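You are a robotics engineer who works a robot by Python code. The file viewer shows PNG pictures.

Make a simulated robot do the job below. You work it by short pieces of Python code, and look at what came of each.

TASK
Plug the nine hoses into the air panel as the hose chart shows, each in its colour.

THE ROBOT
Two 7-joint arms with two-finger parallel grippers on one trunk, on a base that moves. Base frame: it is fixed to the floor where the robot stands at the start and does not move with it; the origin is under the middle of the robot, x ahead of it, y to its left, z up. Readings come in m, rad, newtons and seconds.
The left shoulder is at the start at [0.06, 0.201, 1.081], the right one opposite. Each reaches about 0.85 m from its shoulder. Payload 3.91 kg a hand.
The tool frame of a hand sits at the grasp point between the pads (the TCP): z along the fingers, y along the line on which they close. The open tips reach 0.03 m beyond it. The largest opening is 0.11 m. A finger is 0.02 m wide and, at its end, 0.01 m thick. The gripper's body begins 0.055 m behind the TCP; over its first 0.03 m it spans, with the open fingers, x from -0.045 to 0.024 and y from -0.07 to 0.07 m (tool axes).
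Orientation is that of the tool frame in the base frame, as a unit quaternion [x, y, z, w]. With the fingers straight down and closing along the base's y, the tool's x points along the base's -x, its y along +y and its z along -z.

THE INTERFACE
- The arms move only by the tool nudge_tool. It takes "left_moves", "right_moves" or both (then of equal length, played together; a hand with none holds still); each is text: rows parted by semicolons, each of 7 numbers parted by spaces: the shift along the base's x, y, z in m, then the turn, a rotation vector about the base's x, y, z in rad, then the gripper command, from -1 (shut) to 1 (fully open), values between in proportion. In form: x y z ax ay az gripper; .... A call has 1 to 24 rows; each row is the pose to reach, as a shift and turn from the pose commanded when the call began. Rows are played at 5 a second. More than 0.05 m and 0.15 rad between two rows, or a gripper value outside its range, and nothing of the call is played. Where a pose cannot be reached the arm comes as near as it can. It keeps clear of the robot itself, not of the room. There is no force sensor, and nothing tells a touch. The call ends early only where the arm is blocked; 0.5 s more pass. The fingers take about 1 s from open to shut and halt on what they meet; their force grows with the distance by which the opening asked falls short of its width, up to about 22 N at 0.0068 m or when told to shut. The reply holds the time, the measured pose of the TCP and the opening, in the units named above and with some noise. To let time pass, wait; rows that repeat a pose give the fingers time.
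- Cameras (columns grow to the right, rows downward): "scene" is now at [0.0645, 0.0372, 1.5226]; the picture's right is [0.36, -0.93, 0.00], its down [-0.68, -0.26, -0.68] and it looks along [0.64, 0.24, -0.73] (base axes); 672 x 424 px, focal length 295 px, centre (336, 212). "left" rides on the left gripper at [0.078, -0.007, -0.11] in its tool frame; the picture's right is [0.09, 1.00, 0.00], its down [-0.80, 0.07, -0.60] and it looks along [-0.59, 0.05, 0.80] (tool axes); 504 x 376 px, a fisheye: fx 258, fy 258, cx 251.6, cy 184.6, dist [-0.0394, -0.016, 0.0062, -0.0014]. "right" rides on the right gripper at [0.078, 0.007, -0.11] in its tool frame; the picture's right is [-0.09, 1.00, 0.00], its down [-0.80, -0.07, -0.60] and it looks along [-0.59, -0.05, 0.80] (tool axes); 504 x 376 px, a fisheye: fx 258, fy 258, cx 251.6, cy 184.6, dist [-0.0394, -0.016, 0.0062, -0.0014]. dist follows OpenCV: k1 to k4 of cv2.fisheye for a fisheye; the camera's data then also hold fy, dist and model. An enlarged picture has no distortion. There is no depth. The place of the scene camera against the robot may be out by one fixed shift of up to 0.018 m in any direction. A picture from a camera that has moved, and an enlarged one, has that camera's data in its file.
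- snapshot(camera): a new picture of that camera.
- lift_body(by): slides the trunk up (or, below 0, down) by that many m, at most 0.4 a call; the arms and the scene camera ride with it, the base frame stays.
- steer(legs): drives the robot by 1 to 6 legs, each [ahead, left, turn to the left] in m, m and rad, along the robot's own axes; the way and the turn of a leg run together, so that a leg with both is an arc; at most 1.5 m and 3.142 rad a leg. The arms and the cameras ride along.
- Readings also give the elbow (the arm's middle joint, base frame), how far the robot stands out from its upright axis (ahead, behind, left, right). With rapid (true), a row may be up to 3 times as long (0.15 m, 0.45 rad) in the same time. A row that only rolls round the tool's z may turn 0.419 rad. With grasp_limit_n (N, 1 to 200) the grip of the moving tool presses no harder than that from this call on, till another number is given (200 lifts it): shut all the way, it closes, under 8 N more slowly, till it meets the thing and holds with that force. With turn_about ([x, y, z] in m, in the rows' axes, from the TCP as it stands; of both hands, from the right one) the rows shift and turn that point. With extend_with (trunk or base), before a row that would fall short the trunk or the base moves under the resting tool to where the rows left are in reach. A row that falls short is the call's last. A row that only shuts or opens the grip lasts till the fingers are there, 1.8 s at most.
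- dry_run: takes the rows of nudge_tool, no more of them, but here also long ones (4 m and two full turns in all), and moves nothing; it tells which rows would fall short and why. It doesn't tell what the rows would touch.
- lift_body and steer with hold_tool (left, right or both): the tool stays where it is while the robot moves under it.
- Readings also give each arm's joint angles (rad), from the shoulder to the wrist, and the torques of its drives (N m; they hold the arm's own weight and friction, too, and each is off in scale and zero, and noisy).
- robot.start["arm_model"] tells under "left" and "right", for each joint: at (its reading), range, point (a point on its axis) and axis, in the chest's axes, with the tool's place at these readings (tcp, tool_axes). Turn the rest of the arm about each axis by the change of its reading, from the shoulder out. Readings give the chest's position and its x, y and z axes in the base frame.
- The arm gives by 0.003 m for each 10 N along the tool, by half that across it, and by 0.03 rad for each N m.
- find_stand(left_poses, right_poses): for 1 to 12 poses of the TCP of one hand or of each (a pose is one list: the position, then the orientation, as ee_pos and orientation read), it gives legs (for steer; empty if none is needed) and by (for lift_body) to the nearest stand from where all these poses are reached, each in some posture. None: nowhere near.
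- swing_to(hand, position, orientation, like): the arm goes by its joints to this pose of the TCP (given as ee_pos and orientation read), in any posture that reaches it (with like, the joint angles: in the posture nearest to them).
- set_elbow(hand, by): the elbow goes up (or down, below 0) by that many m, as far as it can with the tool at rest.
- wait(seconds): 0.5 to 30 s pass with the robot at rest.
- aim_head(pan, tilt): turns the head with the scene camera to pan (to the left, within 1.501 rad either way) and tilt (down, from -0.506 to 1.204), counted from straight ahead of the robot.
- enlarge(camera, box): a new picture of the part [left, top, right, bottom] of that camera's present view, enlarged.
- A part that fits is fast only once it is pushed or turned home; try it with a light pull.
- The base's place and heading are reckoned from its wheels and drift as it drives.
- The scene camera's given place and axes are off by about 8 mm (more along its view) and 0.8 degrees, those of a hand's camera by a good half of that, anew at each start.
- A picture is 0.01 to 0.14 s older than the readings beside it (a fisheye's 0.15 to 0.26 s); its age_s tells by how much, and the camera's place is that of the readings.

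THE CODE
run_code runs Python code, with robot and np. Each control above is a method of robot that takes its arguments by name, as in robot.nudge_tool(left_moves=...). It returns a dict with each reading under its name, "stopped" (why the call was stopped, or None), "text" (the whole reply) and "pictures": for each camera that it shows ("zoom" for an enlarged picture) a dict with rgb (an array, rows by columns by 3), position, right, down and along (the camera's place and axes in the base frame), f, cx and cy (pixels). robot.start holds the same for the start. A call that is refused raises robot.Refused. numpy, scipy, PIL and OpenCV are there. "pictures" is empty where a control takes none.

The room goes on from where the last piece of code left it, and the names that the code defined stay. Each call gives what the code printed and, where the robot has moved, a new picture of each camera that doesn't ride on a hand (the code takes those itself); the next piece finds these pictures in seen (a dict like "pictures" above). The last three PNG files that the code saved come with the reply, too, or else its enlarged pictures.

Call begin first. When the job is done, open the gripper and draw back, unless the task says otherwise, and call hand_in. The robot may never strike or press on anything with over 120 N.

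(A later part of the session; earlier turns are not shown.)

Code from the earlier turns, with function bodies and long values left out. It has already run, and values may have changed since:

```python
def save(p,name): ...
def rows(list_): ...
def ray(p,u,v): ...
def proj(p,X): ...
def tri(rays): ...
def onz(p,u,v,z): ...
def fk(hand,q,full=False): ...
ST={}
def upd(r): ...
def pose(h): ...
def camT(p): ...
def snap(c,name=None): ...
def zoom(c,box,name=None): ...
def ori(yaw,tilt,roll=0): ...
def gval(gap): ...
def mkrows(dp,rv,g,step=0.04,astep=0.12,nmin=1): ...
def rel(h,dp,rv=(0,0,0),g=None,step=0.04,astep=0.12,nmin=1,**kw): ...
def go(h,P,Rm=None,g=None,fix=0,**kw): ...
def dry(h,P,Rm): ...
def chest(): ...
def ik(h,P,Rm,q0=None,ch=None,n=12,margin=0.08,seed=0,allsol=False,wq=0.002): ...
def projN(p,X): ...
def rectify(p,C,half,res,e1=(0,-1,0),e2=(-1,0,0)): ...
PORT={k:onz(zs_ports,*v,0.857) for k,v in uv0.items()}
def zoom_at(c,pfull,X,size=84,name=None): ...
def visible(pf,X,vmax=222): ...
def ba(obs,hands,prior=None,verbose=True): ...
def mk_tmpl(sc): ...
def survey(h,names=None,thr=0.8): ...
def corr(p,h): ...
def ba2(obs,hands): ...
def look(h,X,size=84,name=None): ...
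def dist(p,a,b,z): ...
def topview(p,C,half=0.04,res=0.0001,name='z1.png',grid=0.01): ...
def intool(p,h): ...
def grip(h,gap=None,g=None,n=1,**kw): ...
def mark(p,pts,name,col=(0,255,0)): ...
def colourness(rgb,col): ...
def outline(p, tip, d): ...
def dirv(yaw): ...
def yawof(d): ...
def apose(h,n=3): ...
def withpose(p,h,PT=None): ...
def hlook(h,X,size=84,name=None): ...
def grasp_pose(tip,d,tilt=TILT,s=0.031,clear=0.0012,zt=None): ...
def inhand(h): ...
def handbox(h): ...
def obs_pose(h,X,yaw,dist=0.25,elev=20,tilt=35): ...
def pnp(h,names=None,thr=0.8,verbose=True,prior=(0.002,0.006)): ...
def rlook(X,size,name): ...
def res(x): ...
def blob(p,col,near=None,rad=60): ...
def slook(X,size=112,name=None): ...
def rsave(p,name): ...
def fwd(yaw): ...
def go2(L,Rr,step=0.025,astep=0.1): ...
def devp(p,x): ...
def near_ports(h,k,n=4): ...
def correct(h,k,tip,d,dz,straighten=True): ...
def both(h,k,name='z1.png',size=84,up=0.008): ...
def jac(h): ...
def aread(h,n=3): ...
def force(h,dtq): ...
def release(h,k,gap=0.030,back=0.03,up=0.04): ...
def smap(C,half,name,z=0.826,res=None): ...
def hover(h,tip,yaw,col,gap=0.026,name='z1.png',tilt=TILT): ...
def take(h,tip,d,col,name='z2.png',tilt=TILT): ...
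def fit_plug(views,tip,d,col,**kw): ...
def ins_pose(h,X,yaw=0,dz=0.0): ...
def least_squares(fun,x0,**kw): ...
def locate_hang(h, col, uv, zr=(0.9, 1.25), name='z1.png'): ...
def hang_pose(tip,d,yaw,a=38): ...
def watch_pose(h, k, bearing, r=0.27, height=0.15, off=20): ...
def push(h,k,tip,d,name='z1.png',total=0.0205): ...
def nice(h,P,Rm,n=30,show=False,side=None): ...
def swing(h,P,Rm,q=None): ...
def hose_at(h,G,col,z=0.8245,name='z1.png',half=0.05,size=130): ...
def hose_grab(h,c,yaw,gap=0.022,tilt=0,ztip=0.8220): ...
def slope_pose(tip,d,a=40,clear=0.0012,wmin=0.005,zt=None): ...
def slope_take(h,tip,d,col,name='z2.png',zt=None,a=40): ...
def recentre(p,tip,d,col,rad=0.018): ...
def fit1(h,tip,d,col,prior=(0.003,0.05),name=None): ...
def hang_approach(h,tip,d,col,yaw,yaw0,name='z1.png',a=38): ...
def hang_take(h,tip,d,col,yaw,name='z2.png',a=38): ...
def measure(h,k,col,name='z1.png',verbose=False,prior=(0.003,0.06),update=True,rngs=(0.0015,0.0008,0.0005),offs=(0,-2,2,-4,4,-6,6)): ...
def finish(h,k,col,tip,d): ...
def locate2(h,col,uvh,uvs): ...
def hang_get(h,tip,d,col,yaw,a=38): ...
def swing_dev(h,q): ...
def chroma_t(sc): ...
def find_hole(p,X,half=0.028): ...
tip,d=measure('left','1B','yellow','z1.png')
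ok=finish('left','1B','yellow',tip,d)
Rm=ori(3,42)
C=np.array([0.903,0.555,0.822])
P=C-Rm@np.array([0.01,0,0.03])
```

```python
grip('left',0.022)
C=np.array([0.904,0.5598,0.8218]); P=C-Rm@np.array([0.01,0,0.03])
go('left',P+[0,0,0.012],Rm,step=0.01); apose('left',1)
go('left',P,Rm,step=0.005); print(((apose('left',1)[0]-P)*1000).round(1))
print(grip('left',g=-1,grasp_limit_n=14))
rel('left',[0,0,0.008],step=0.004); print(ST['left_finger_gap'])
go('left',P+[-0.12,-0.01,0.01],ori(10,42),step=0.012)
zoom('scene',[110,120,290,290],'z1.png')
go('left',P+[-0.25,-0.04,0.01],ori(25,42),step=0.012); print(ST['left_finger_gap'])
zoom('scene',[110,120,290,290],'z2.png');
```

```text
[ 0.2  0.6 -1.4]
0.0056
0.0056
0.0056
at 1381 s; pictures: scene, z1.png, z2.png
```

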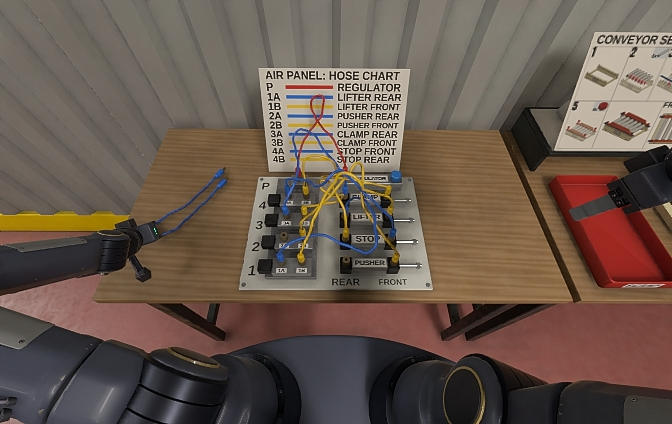

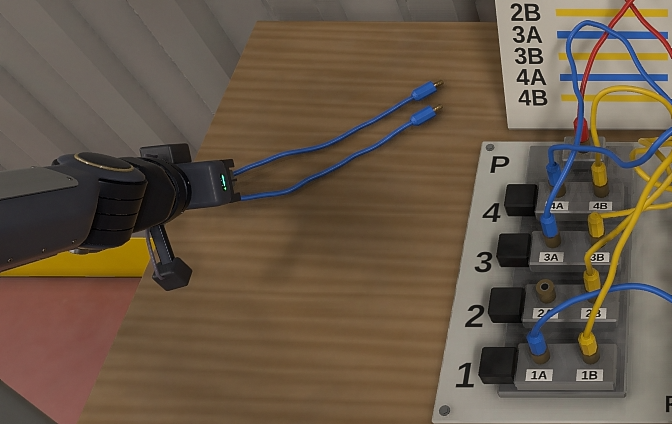

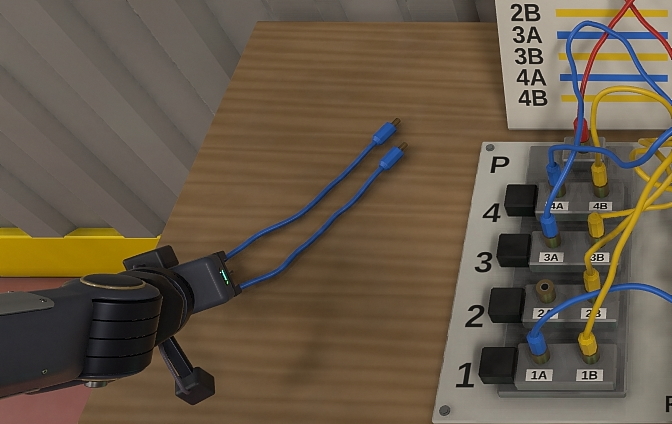

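```python
go('left',pose('left')[0]+[-0.04,-0.01,-0.004],None,step=0.012)
grip('left',0.026,grasp_limit_n=200)
rel('left',[-0.01,0,0.08],step=0.02)
go('left',[0.56,0.62,1.12],ori(0,10))
pz=smap([0.72,0.43],0.16,'z2.png')
```

```text
at 1387 s; pictures: scene, z2.png
```

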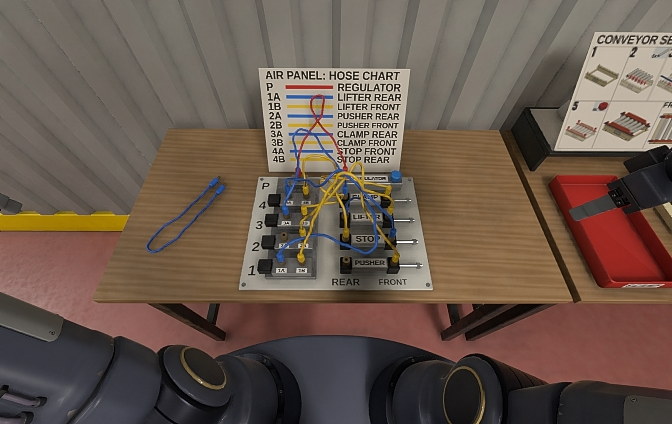

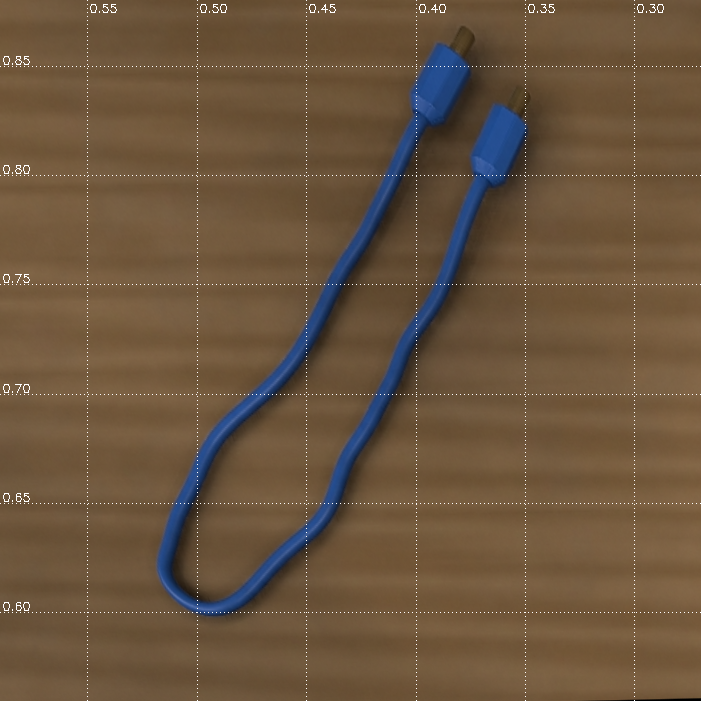

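```python
swing('left',[0.68,0.42,1.05],ori(-25,0))
grip('left',0.04)
go('left',[0.705,0.415,0.925],ori(-27,-5),step=0.025); apose('left',1)
c,yaw=hose_at('left',[0.70,0.415],'blue',z=0.8245)
hose_grab('left',c,yaw,gap=0.022)
rel('left',[0,0,0.04],step=0.01); print(ST['left_finger_gap'])
go('left',[0.69,0.42,1.10],ori(yaw,0),step=0.02)
go('left',[0.64,0.40,1.33],ori(0,5),step=0.02)
r=upd(robot.steer(legs=[[-0.09,0,0]])); print(pose('left')[0],pose('right')[0],chest()[0])
A=([0.52,0.27,1.40],ori(10,10)); print(dry('left',*A))
go('left',*A,step=0.012)
swing('right',[0.47,-0.22,1.24],ori(55,35))
Pr,Rr=obs_pose('right',[0.52,0.26,1.08],72,0.38,25,38); print(Pr)
grip('right',0.05); go('right',Pr,Rr); upd(robot.wait(seconds=3))
rsave(snap('right'),'right.png'); print(ST['left_joint angles'],ST['right_joint angles'])
```

```text
left [0.372, 0.478, 0.012, 1.435, -0.372, 1.131, -0.658] [0.4  0.36 1.39]
[0.7017 0.4187] -27.4
at [-1.4 -0.7 -2.6]
gap 0.0053
0.0053
[0.5511 0.3995 1.3288] [ 0.4518 -0.4189  1.1791] [0.1121 0.0002 1.1248]
every row is in reach
right [0.056, -0.25, 0.009, 1.894, 0.187, 1.166, -1.108] [ 0.09 -0.31  1.43]
[0.4585 0.0528 1.205 ]
[-0.197, 0.145, 0.159, 0.983, -0.463, 1.941, 0.305] [-0.295, 0.164, 0.449, 1.937, 0.019, 0.716, -0.574]
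at 1417 s; pictures: scene, z1.png, right.png
```

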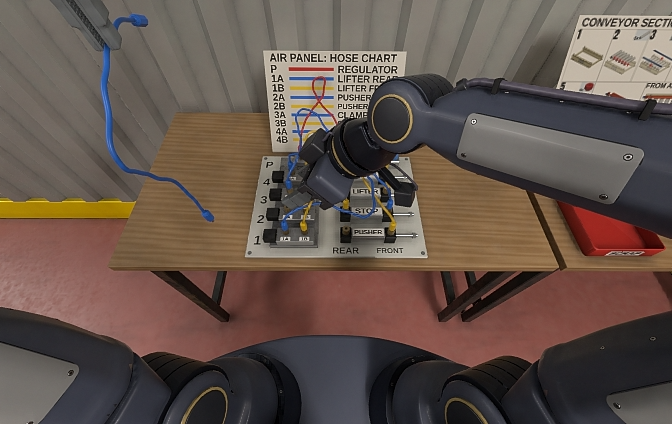

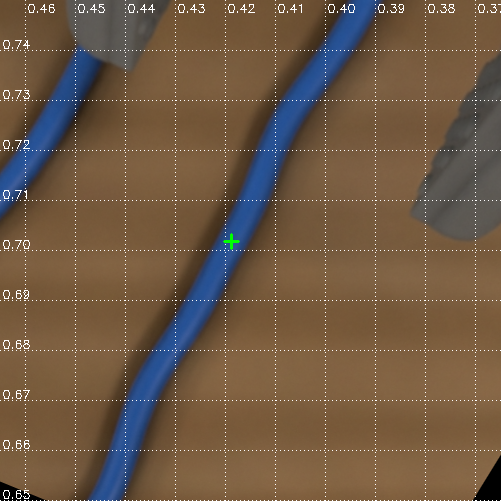

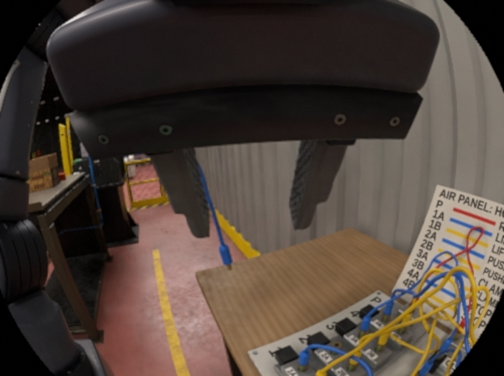

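```python
tip,d=locate2('right','blue',(225,253),(208,215))
hang_get('right',tip,d,'blue',78)
print(ST['left_joint angles'],ST['right_joint angles'])
```

```text
[0.4919 0.2599 1.0531] [0.0008431966921689133, 0.0008431966921688994]
[0.4961 0.262  1.0237] [ 0.1248 -0.0613 -0.9903] (63, 36)
[0.4969 0.2651 1.0221] [ 0.1208 -0.0979 -0.9878] (63, 62)
e [-6.4 -1.2  4.9] (63, 62)
Traceback (most recent call last):
  File "code148", line 3, in <module>
    hang_get('right',tip,d,'blue',78)
    ~~~~~~~~^^^^^^^^^^^^^^^^^^^^^^^^^
  File "code97", line 11, in hang_get
    hang_take(h,tip,d,col,yaw,a=a)
    ~~~~~~~~~^^^^^^^^^^^^^^^^^^^^^
  File "code84", line 28, in hang_take
    if np.linalg.norm(e)>0.007: rsave(pa,name); raise RuntimeError('plug moved')
                                                ^^^^^^^^^^^^^^^^^^^^^^^^^^^^^^^^
RuntimeError: plug moved
at 1425 s; pictures: scene, z1.png, z2.png
```

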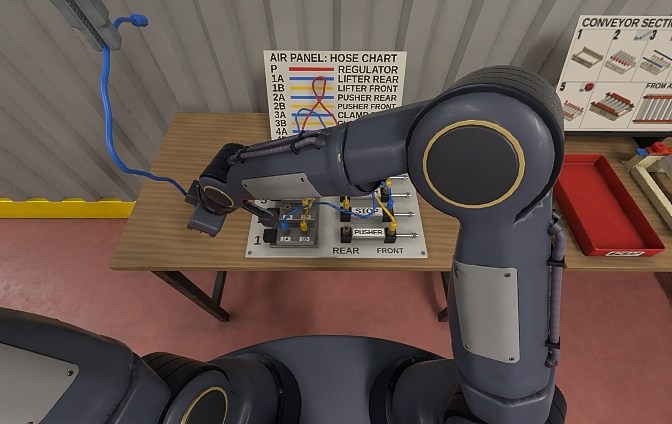

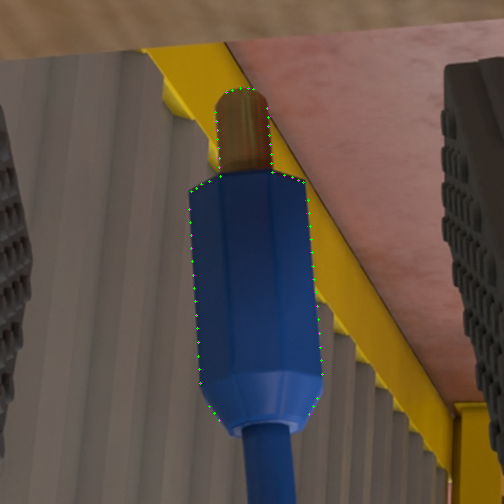

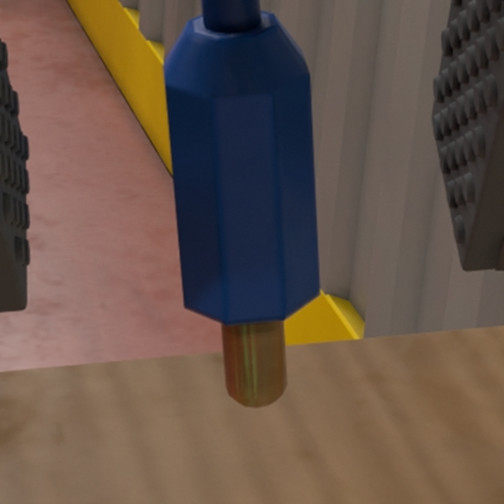

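```python
rel('right',-0.05*fwd(78),step=0.012); upd(robot.wait(seconds=2))
tip,d,q,pa=fit1('right',tip,d,'blue',(0.003,0.04)); print(tip,d,q)
hang_get('right',tip,d,'blue',78,a=46)
```

```text
[0.4974 0.266  1.0214] [ 0.1212 -0.0936 -0.9882] (63, 63)
[0.4973 0.2668 1.0211] [ 0.116  -0.0979 -0.9884] (63, 63)
e [ 0.6 -0.6 -1.6] (63, 63)
gap 0.0135 (array([ 0.0209, -0.0004,  0.0446]), array([0.7235, 0.    , 0.6903])) (35, 35)
at 1437 s; pictures: scene, z1.png, z2.png
```

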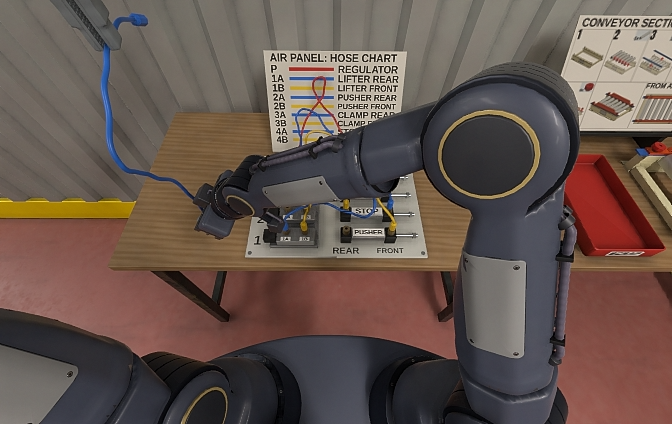

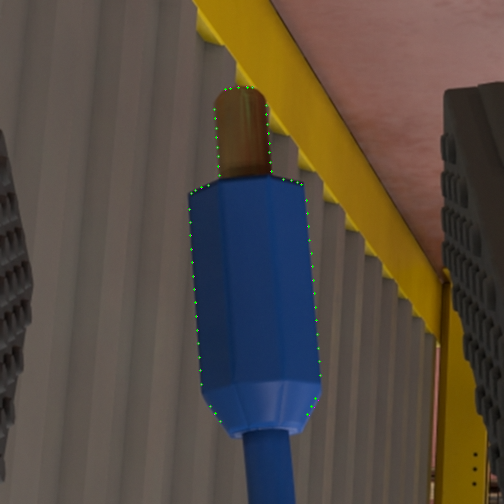

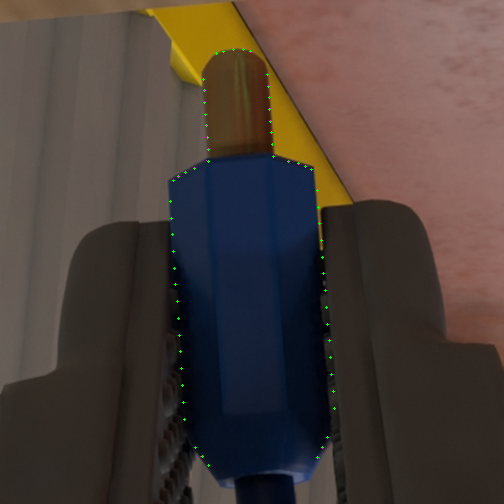

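```python
go2(([0.54,0.39,1.32],ori(60,3)),ins_pose('right',[0.52,0.21,1.12],68),step=0.02,astep=0.08)
go2(([0.55,0.44,1.24],ori(90,0)),ins_pose('right',[0.52,0.20,1.26],62),step=0.02)
A=ins_pose('right',[0.53,0.22,1.40],62); print(dry('right',*A))
go2(([0.55,0.43,1.26],ori(90,0)),A,step=0.02)
grip('left',0.06,grasp_limit_n=200)
rel('left',[0,0.08,0.04],step=0.02)
upd(robot.wait(seconds=3))
go('left',[0.50,0.54,1.26],ori(40,0))
A=ins_pose('right',[0.55,0.17,1.44],35); print(dry('right',*A))
go('right',*A,step=0.015,astep=0.06)
swing('left',[0.45,0.46,1.18],ori(-35,35))
Pl,Rl=obs_pose('left',[0.59,0.22,1.08],-45,0.34,25,38); print(Pl)
grip('left',0.05); go('left',Pl,Rl); upd(robot.wait(seconds=3))
rsave(snap('left'),'left.png')
```

```text
every row is in reach
every row is in reach
left [0.749, -0.058, -0.138, 1.682, 0.408, 1.244, -1.676] [0.16 0.3  1.45]
[0.4691 0.3503 1.185 ]
at 1463 s; pictures: scene, left.png
```

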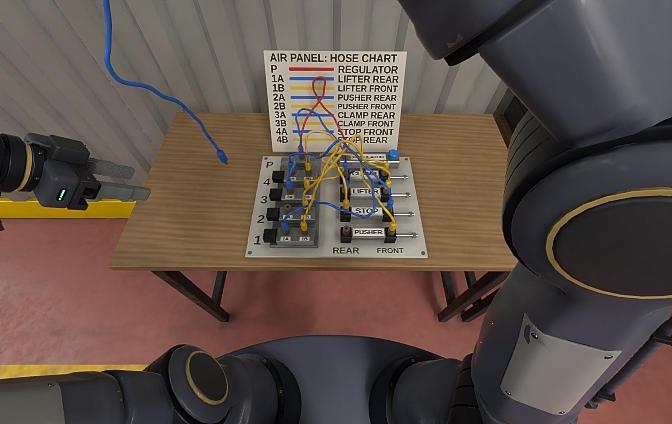

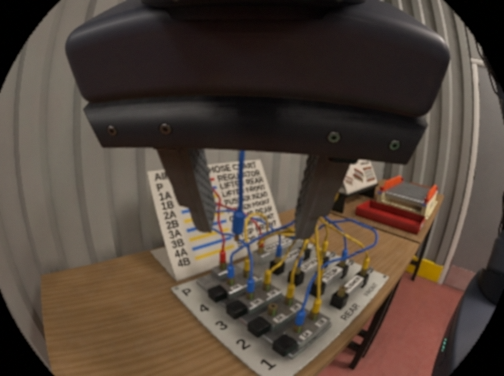

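```python
tip,d=locate2('left','blue',(238,221),(223,158))
go('left',[0.47,0.33,1.17],ori(-15,40),step=0.025)
hang_get('left',tip,d,'blue',8,a=43)
print(ST['left_joint angles'],ST['right_joint angles'])
```

```text
[0.6086 0.2455 1.0948] [0.00275313969259818, 0.0027531396925982716]
[0.6149 0.2459 1.0684] [ 0.0875  0.0071 -0.9961] (58, 52)
[0.6153 0.2477 1.0687] [ 0.1019 -0.0307 -0.9943] (63, 59)
e [-1.7 -0.3  1.1] (61, 57)
gap 0.0149 (array([ 0.0197, -0.0001,  0.0463]), array([0.6809, 0.    , 0.7324])) (35, 26)
[1.934, -0.349, 1.813, 2.192, 0.307, -0.024, -0.257] [-1.04, 0.63, 0.07, 0.6, -0.527, 1.45, 0.302]
at 1474 s; pictures: scene, z1.png, z2.png
```

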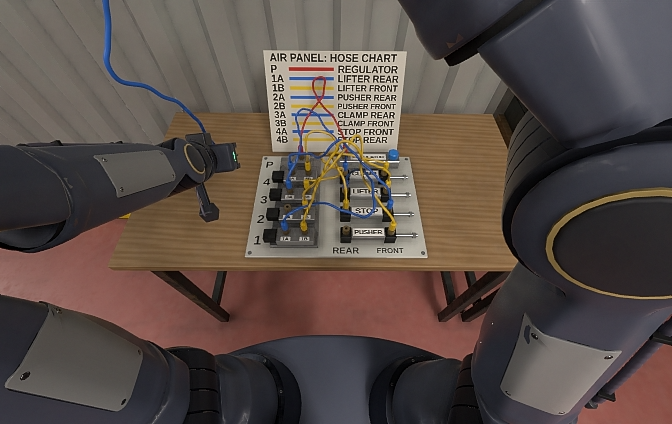

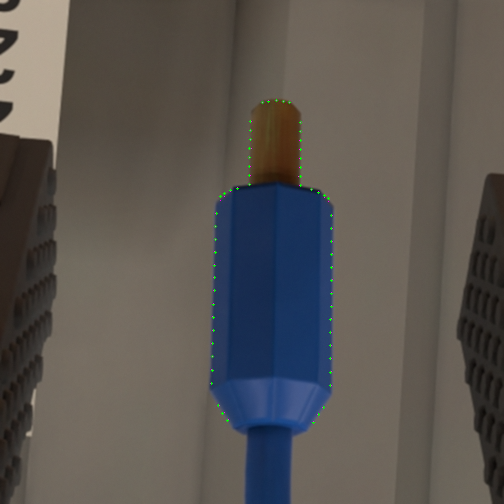

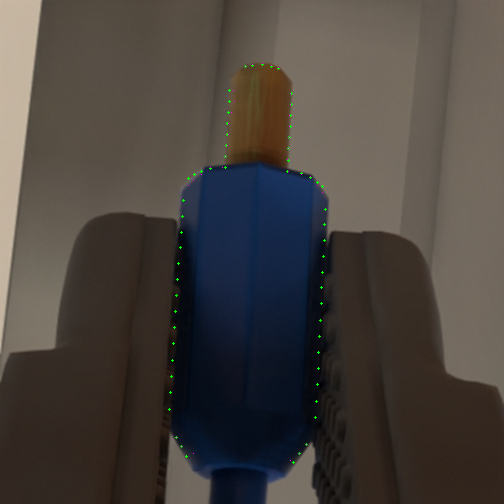

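```python
go2(ins_pose('left',[0.56,0.25,1.09],-25),ins_pose('right',[0.53,0.06,1.32],30))
go2(ins_pose('left',[0.53,0.23,1.06],-48),ins_pose('right',[0.51,-0.03,1.10],18))
print(ST['left_joint angles'],ST['right_joint angles'])
for h in('left','right'):
    q=nice(h,*pose(h)); dv=swing_dev(h,q); print(h,q.round(2),dv)
    if 0.005<dv<0.09: swing(h,*pose(h),q)
W=watch_pose('left','PUR',-66,0.36,0.16); print(W[0],dry('left',*W))
A=ins_pose('right',PORT['PUR']-0.05*fwd(15),15,0.04); print(dry('right',*A))
go2(W,A,step=0.02); apose('left',1)
x=pnp('left',['PUR']); x=pnp('right',['PUR'])
rsave(hlook('left',PORT['PUR']+[-0.02,0,0.04],150),'z2.png')
```

```text
[1.016, 0.023, 0.682, 2.114, 0.571, 0.709, -1.649] [-0.862, 0.091, -0.113, 2.285, -1.258, 0.534, 1.361]
left [ 0.42  0.02  0.07  2.1   0.59  0.72 -1.66] 0.00244565609950506
right [-0.74  0.1   0.02  2.28 -1.26  0.55  1.36] 0.0026292767529455963
[0.5188 0.2186 1.0138] every row is in reach
every row is in reach
PUR 0.83 [-1.2 -5.8  0. ]; 
 left 1 dev [ 1.1  0.8 -0.7  3.5 -0.5  4.9] sd [2.  2.1 1.8 4.9 5.7 5.6] rms 0.002854404558730847
PUR 0.88 [ 0.1 -1.6  0. ]; 
 right 1 dev [-0.2  1.1  0.1  0.9  0.1  1.8] sd [1.8 1.3 1.4 5.9 5.  5.7] rms 0.002004026891673414
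at 1482 s; pictures: scene, z2.png
```

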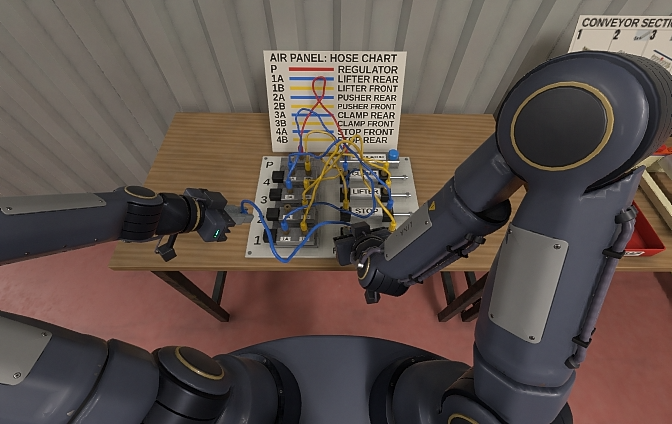

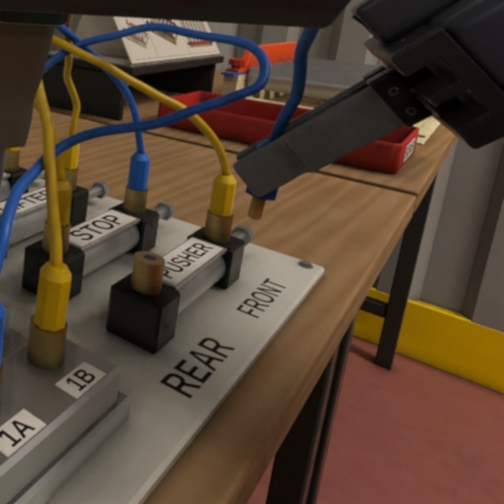

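```python
for k in PORT: PORT[k]=PORT[k]+[0,-0.002,0]
go('right',*ins_pose('right',PORT['PUR'],15,0.028),step=0.012)
go('right',*ins_pose('right',PORT['PUR'],15,0.013),step=0.012)
tip,d=measure('right','PUR','blue','z1.png'); print(ST['right_joint angles'])
```

```text
[(0, 56, -1.4), (-2, 55, -1.4), (2, 39, 1.6), (-4, 42, -1.5), (4, 37, 3.4), (-6, 40, -5.8), (6, 36, 5.5)]
off mm [-2.3 -1.5 14.7] lean deg [2.1 0.7] (58, 54) vs held [-1.1 -0.4  0.7] devs [array([-0.4,  0.5, -0.5,  0.2,  1. ,  0.8]), array([ 0.4,  0.4, -0.6,  1.3,  0.6,  2.9])]
[-0.379, 0.845, 0.072, 2.283, -2.58, 0.794, 2.578]
at 1485 s; pictures: scene, z1.png
```

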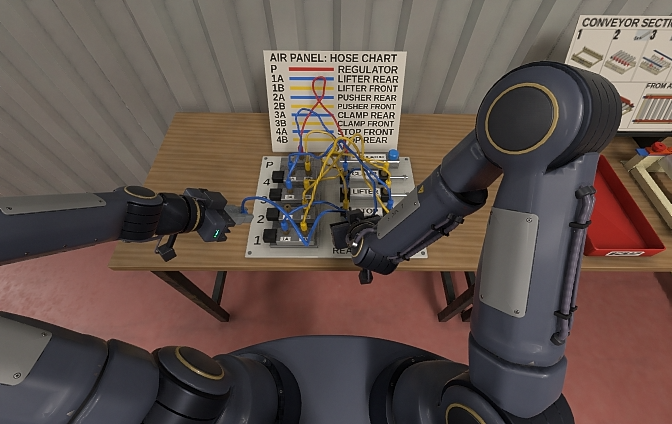

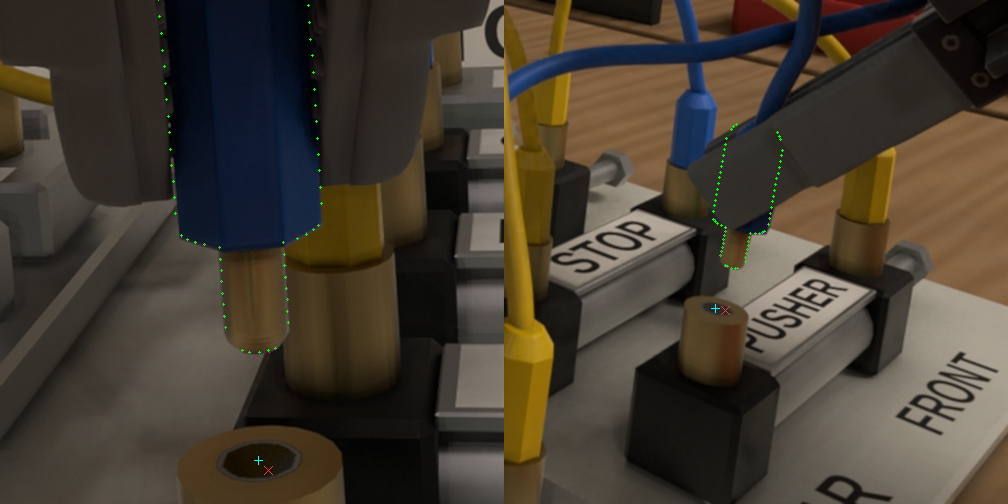

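```python
ok=finish('right','PUR','blue',tip,d)
if ok:
    go('left',*ins_pose('left',[0.58,0.23,1.03],-70),step=0.02)
    release('right','PUR',back=0.04,up=0.03)
    go('right',pose('right')[0]+[-0.02,-0.02,0.06],ori(20,48)); grip('right',0.06)
    A=ins_pose('left',PORT['2A']-0.06*fwd(-88),-88,0.045); print(dry('left',*A))
    go('left',*A,step=0.02)
    Rp=obs_pose('right',PORT['2A'],21,0.31,28,45); print(Rp[0],dry('right',*Rp))
    go('right',*Rp,step=0.02)
    rsave(hlook('right',PORT['2A']+[0,0.02,0.035],130),'z3.png'); print(ST['left_joint angles'],ST['right_joint angles'])
```

```text
off mm [1.  0.1 4.2] lean deg [ 0.5 -0.2] (57, 47) vs held [-0.3 -0.   0.2] devs [array([ 0.5, -0.5,  0.7, -0.1, -1.1, -0.8]), array([ 0.1,  1.4, -0.5,  1.8,  0.9,  1.9])]
5.0:2.3/-2N 11.0:7.2/-7N 15.0:9.1/-12N 18.0:13.4/-12N 20.5:13.5/-18N 13.8:13.4/3N 12.6:13.4/8N HOME
every row is in reach
[0.5014 0.0841 1.0068] every row is in reach
[0.653, 0.822, 0.541, 1.491, 0.01, 0.984, -1.801] [-0.703, 0.754, 0.188, 2.176, -2.016, 0.707, 2.258]
at 1510 s; pictures: scene, z1.png, z2.png, z3.png
```

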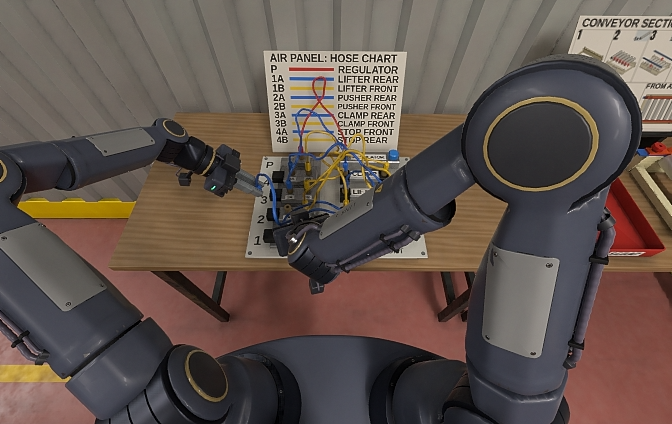

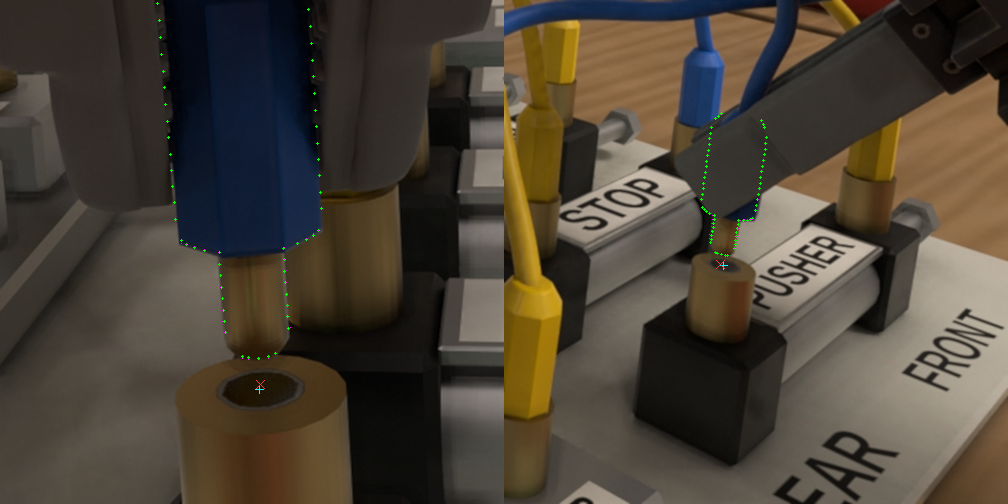

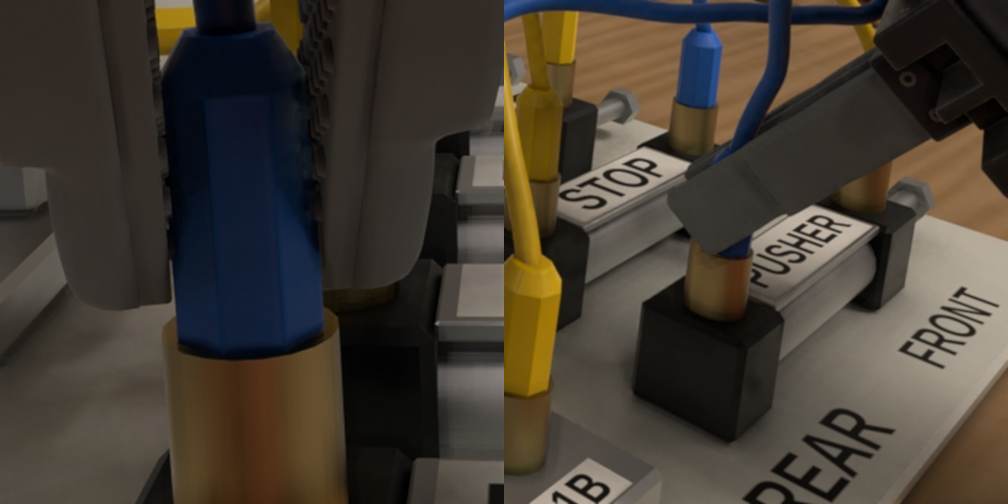

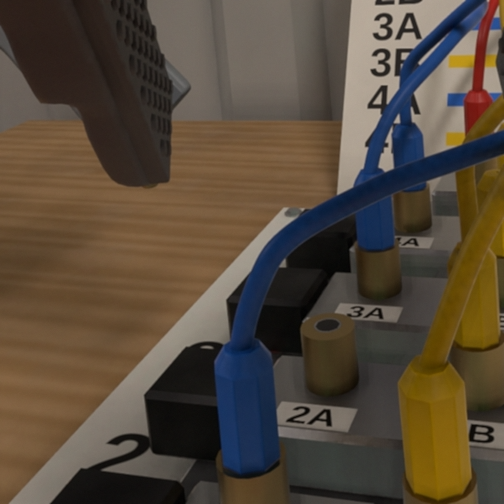

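```python
go('left',*ins_pose('left',PORT['2A'],-88,0.028),step=0.012)
go('left',*ins_pose('left',PORT['2A'],-88,0.013),step=0.012)
tip,d=measure('left','2A','blue','z1.png')
```

```text
[(0, 51, -1.6), (-2, 51, -1.7), (2, 25, 2.5), (-4, 38, -4.7), (4, 28, 4.3), (-6, 33, -5.1), (6, 40, 6.2)]
off mm [ 1.2  1.9 12.4] lean deg [ 0.1 -0.9] (59, 49) vs held [-0.2  1.4  0.9] devs [array([ 2.1,  0.2, -0.2,  0.4, -1.1,  2.1]), array([ 0.3, -0.2,  0.4,  0.1, -1.4, -0.8])]
at 1514 s; pictures: scene, z1.png
```

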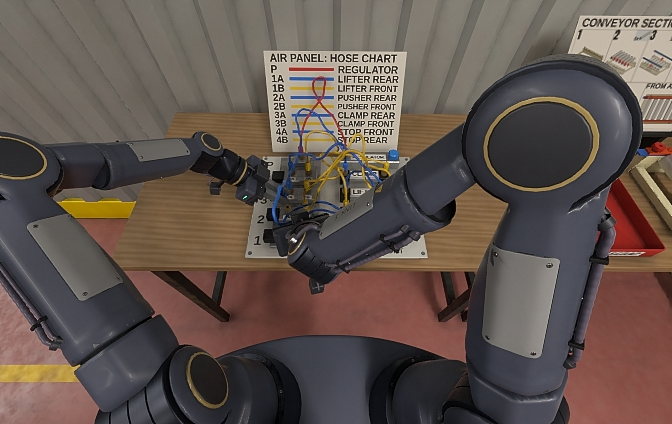

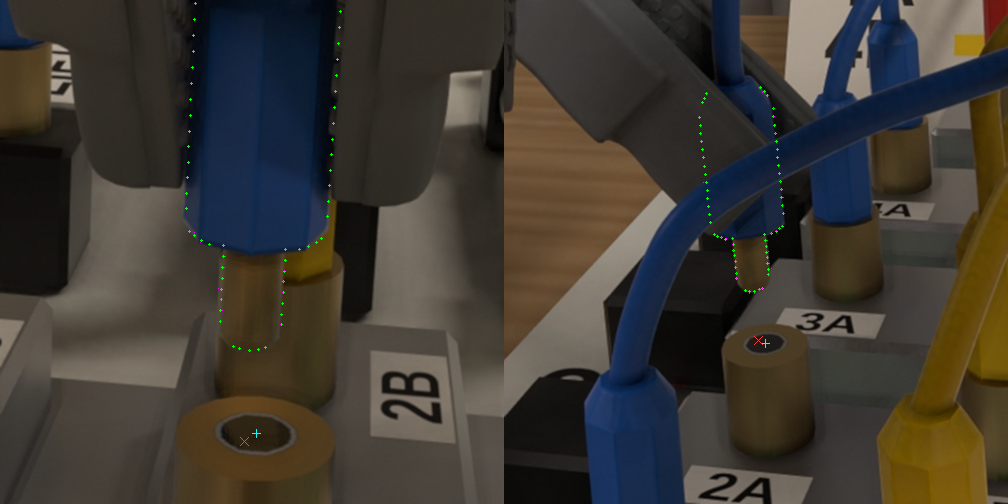

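```python
ok=finish('left','2A','blue',tip,d)
print(ok)
```

```text
off mm [ 0.1 -0.2  4.4] lean deg [-0.1 -1.4] (57, 51) vs held [ 0.1 -0.2 -0. ] devs [array([ 2.4,  0.3, -0.3,  0.6, -1.1,  2.2]), array([ 0.3, -0.2,  0.4,  0.1, -1.4, -0.8])]
5.0:2.5/-4N 11.0:8.3/-9N 15.0:9.5/-16N 18.0:13.1/-12N 20.5:13.1/-20N 13.4:13.1/1N 12.2:13.0/6N HOME
True
at 1530 s; pictures: scene, z1.png, z2.png
```

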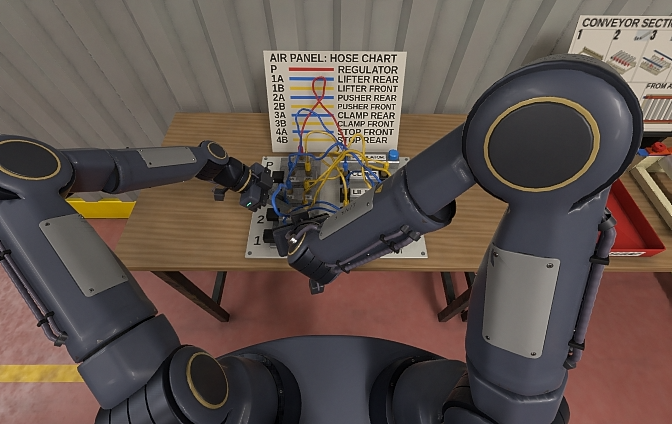

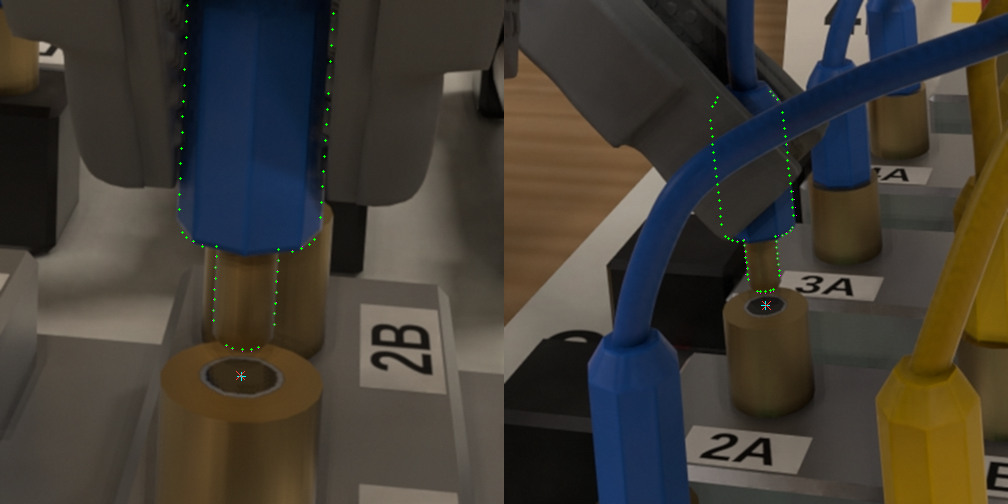

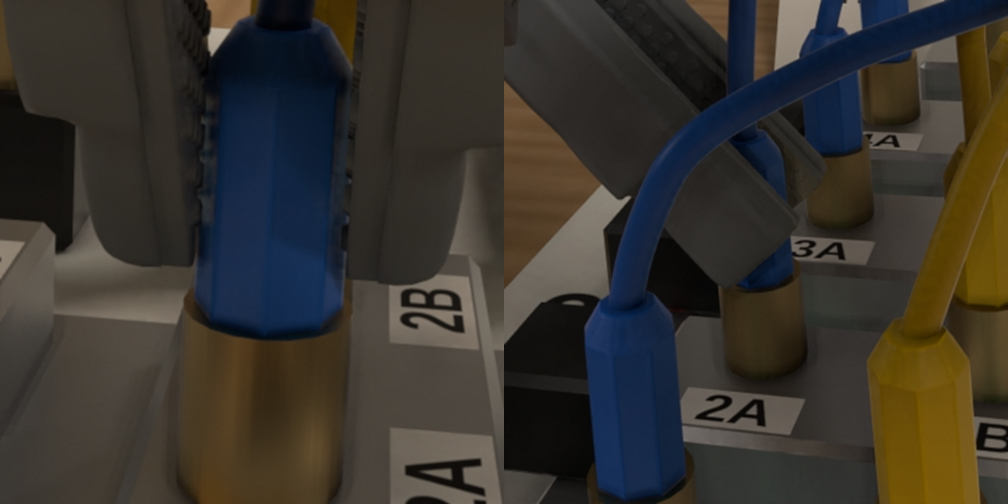

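```python
release('left','2A',back=0.04,up=0.025)
rel('left',-0.08*fwd(-88)+np.array([0,0,0.03]),step=0.015)
print(pose('left')[0],pose('right')[0])
snap('left','a.png');snap('right','b.png')
```

```text
[0.6262 0.2741 0.9712] [0.5006 0.0846 1.0065]
at 1534 s; pictures: scene, a.png, b.png
```

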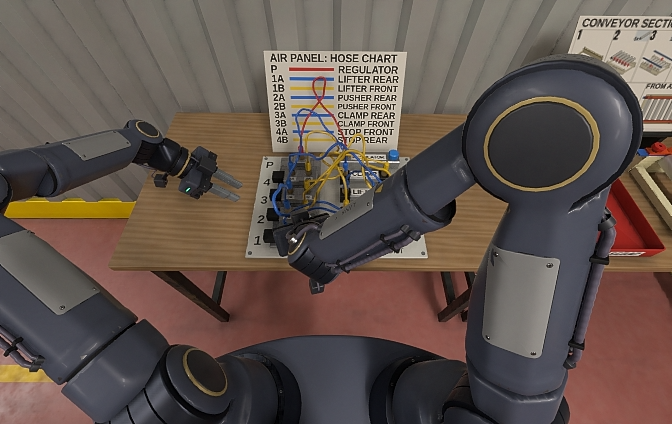

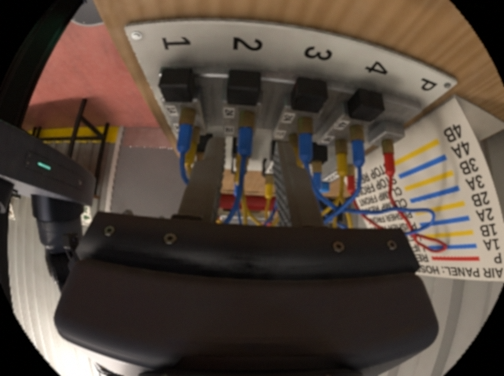

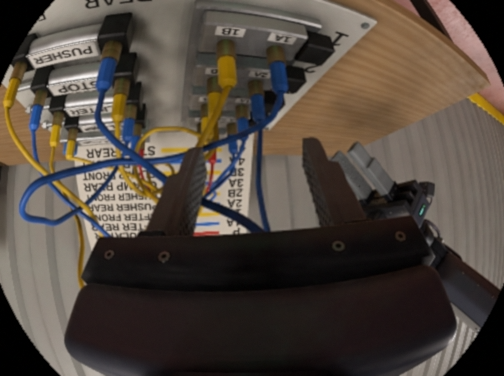

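```python
rel('right',-0.06*fwd(21)+np.array([0,0,0.03]),step=0.012)
print(pose('right')[0])
snap('right','b.png');zoom('scene',[230,80,450,290],'z1.png')
```

```text
[0.4456 0.0651 1.0361]
at 1536 s; pictures: scene, b.png, z1.png
```

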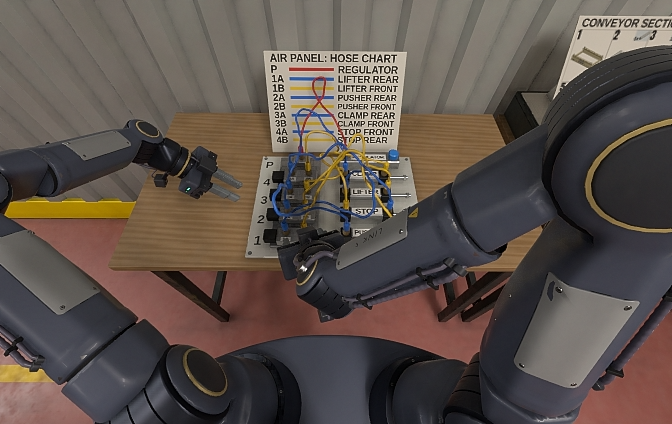

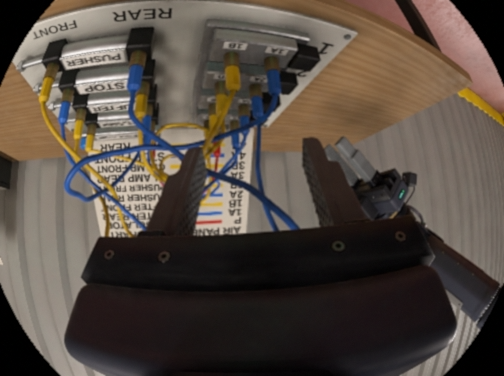

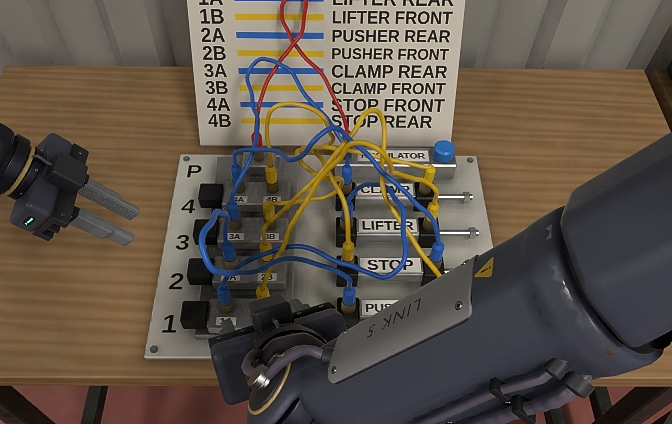

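```python
import inspect
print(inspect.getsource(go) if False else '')
rel('right',np.array([-0.01,-0.02,0.08]),step=0.02)
print(pose('right')[0])
r=go('right',np.array([0.44,-0.12,1.14]),ori(21,35),step=0.03)
print(pose('right')[0])
r=go('right',np.array([0.45,-0.35,1.15]),ori(20,20),step=0.03)
print(pose('right')[0])
zoom('scene',[240,100,440,265],'z1.png')
```

```text
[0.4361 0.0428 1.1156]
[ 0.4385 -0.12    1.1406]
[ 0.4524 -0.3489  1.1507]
at 1541 s; pictures: scene, z1.png
```

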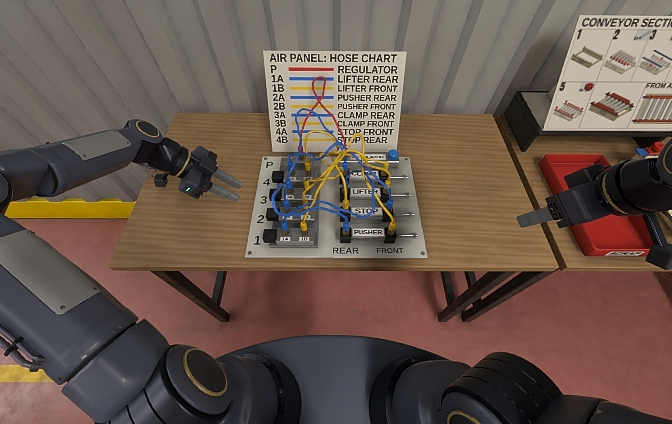

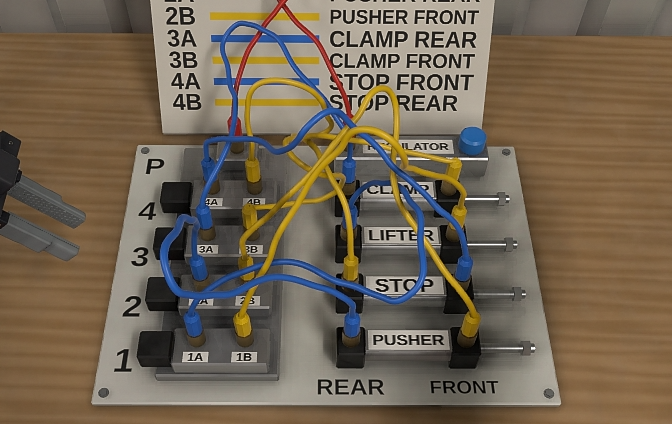

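```python
zoom('scene',[265,110,410,250],'z1.png')
zoom('scene',[260,45,410,160],'z2.png')
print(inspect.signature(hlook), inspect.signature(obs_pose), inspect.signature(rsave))
print({k:np.round(v,3).tolist() for k,v in PORT.items()})
p=hlook('left',(np.array(PORT['2A'])+np.array(PORT['4A']))/2+np.array([0,0,0.01]),170)
rsave(p,'z3.png')
```

```text
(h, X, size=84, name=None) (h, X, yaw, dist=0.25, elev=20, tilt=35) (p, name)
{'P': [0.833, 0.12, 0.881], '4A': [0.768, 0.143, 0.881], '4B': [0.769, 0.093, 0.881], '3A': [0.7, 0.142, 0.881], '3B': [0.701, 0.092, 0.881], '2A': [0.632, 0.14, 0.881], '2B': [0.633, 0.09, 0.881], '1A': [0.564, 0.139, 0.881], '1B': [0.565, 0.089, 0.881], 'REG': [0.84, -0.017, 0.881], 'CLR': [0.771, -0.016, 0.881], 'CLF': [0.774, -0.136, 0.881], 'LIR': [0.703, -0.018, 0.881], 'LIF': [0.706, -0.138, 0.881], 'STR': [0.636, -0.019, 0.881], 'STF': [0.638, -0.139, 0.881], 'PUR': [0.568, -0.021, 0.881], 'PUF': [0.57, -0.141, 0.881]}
at 1541 s; pictures: z1.png, z2.png, z3.png
```

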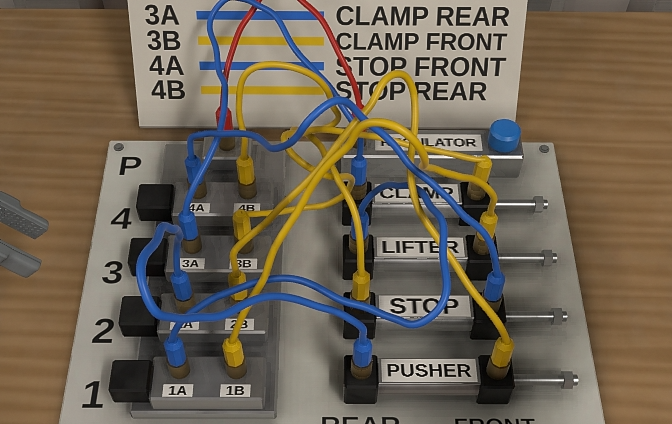

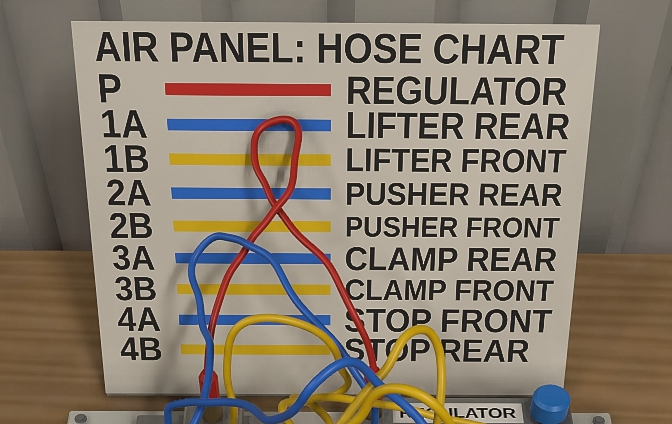

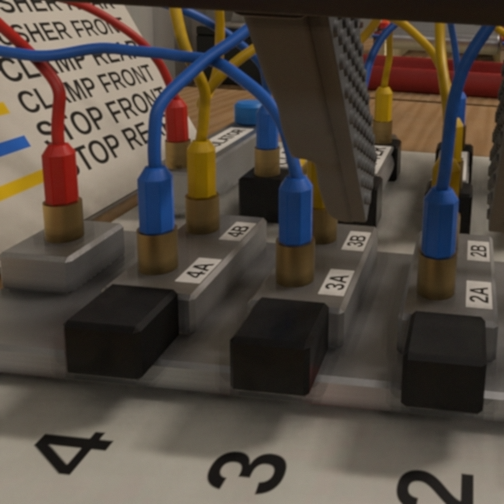

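```python
Xc=np.array([0.68,-0.08,0.90])
PR,RR=obs_pose('right',Xc,60,dist=0.36,elev=25,tilt=35)
print(PR)
Xl=np.array([0.69,0.05,0.93])
PL,RL=obs_pose('left',Xl,-70,dist=0.42,elev=35,tilt=45)
print(PL)
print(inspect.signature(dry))
print(dry('right',PR,RR)); print(dry('left',PL,RL))
```

```text
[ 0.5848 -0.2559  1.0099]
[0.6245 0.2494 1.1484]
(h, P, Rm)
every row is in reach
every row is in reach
at 1541 s; pictures: scene
```

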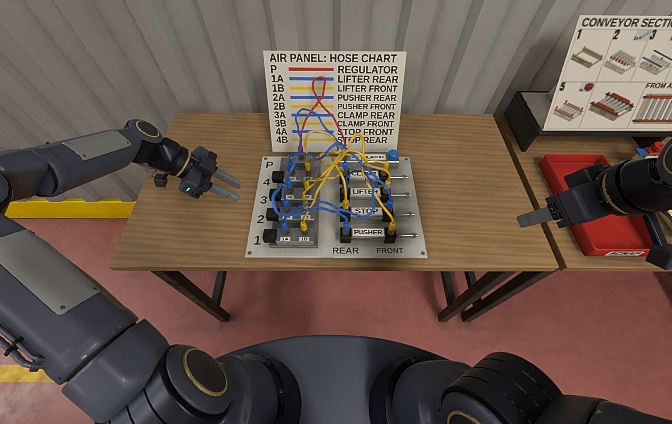

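```python
PR,RR=obs_pose('right',np.array([0.68,-0.08,0.92]),60,dist=0.38,elev=25,tilt=25)
PL,RL=obs_pose('left',np.array([0.69,0.05,0.96]),-70,dist=0.42,elev=30,tilt=30)
print(PR,PL); print(dry('right',PR,RR)); print(dry('left',PL,RL))
grip('left',g=1.0); grip('right',g=1.0)
go('left',PL,RL,step=0.03); go('right',PR,RR,step=0.03)
p=hlook('right',np.array([0.69,-0.07,0.93]),230); rsave(p,'z1.png')
p=hlook('left',np.array([0.69,0.02,0.95]),230); rsave(p,'z2.png')
```

```text
[ 0.5711 -0.2797  1.0171] [0.6142 0.2777 1.1135]
every row is in reach
every row is in reach
at 1547 s; pictures: scene, z1.png, z2.png
```

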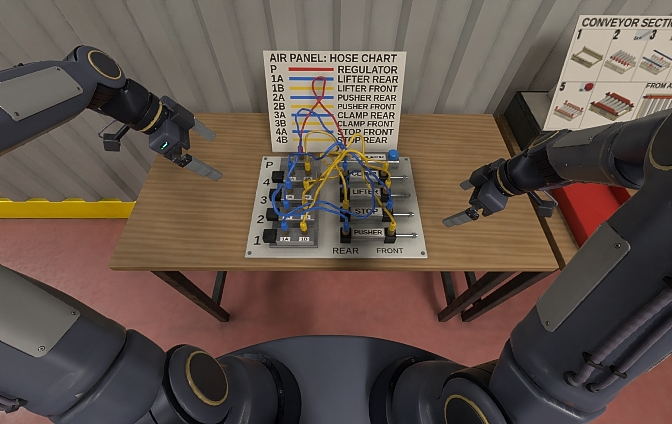

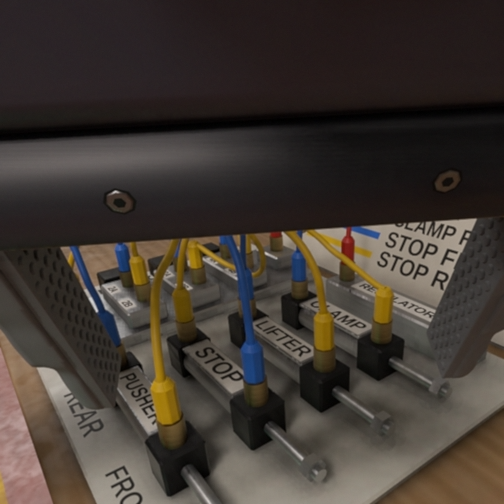

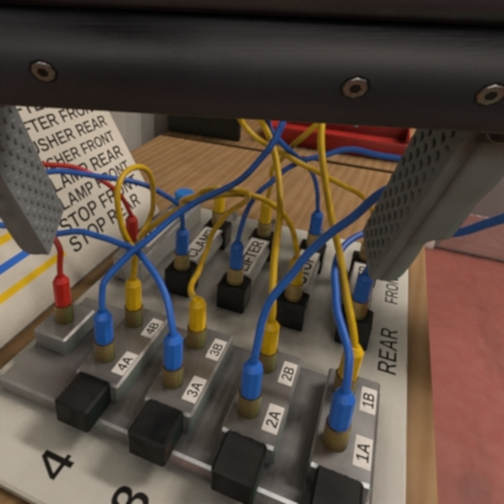

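```python
PR2=np.array([0.56,-0.30,1.10]); RR2=ori(60,0)
PL2=np.array([0.61,0.30,1.17]); RL2=ori(-70,5)
print(dry('right',PR2,RR2)); print(dry('left',PL2,RL2))
```

```text
every row is in reach
every row is in reach
at 1547 s; pictures: scene
```

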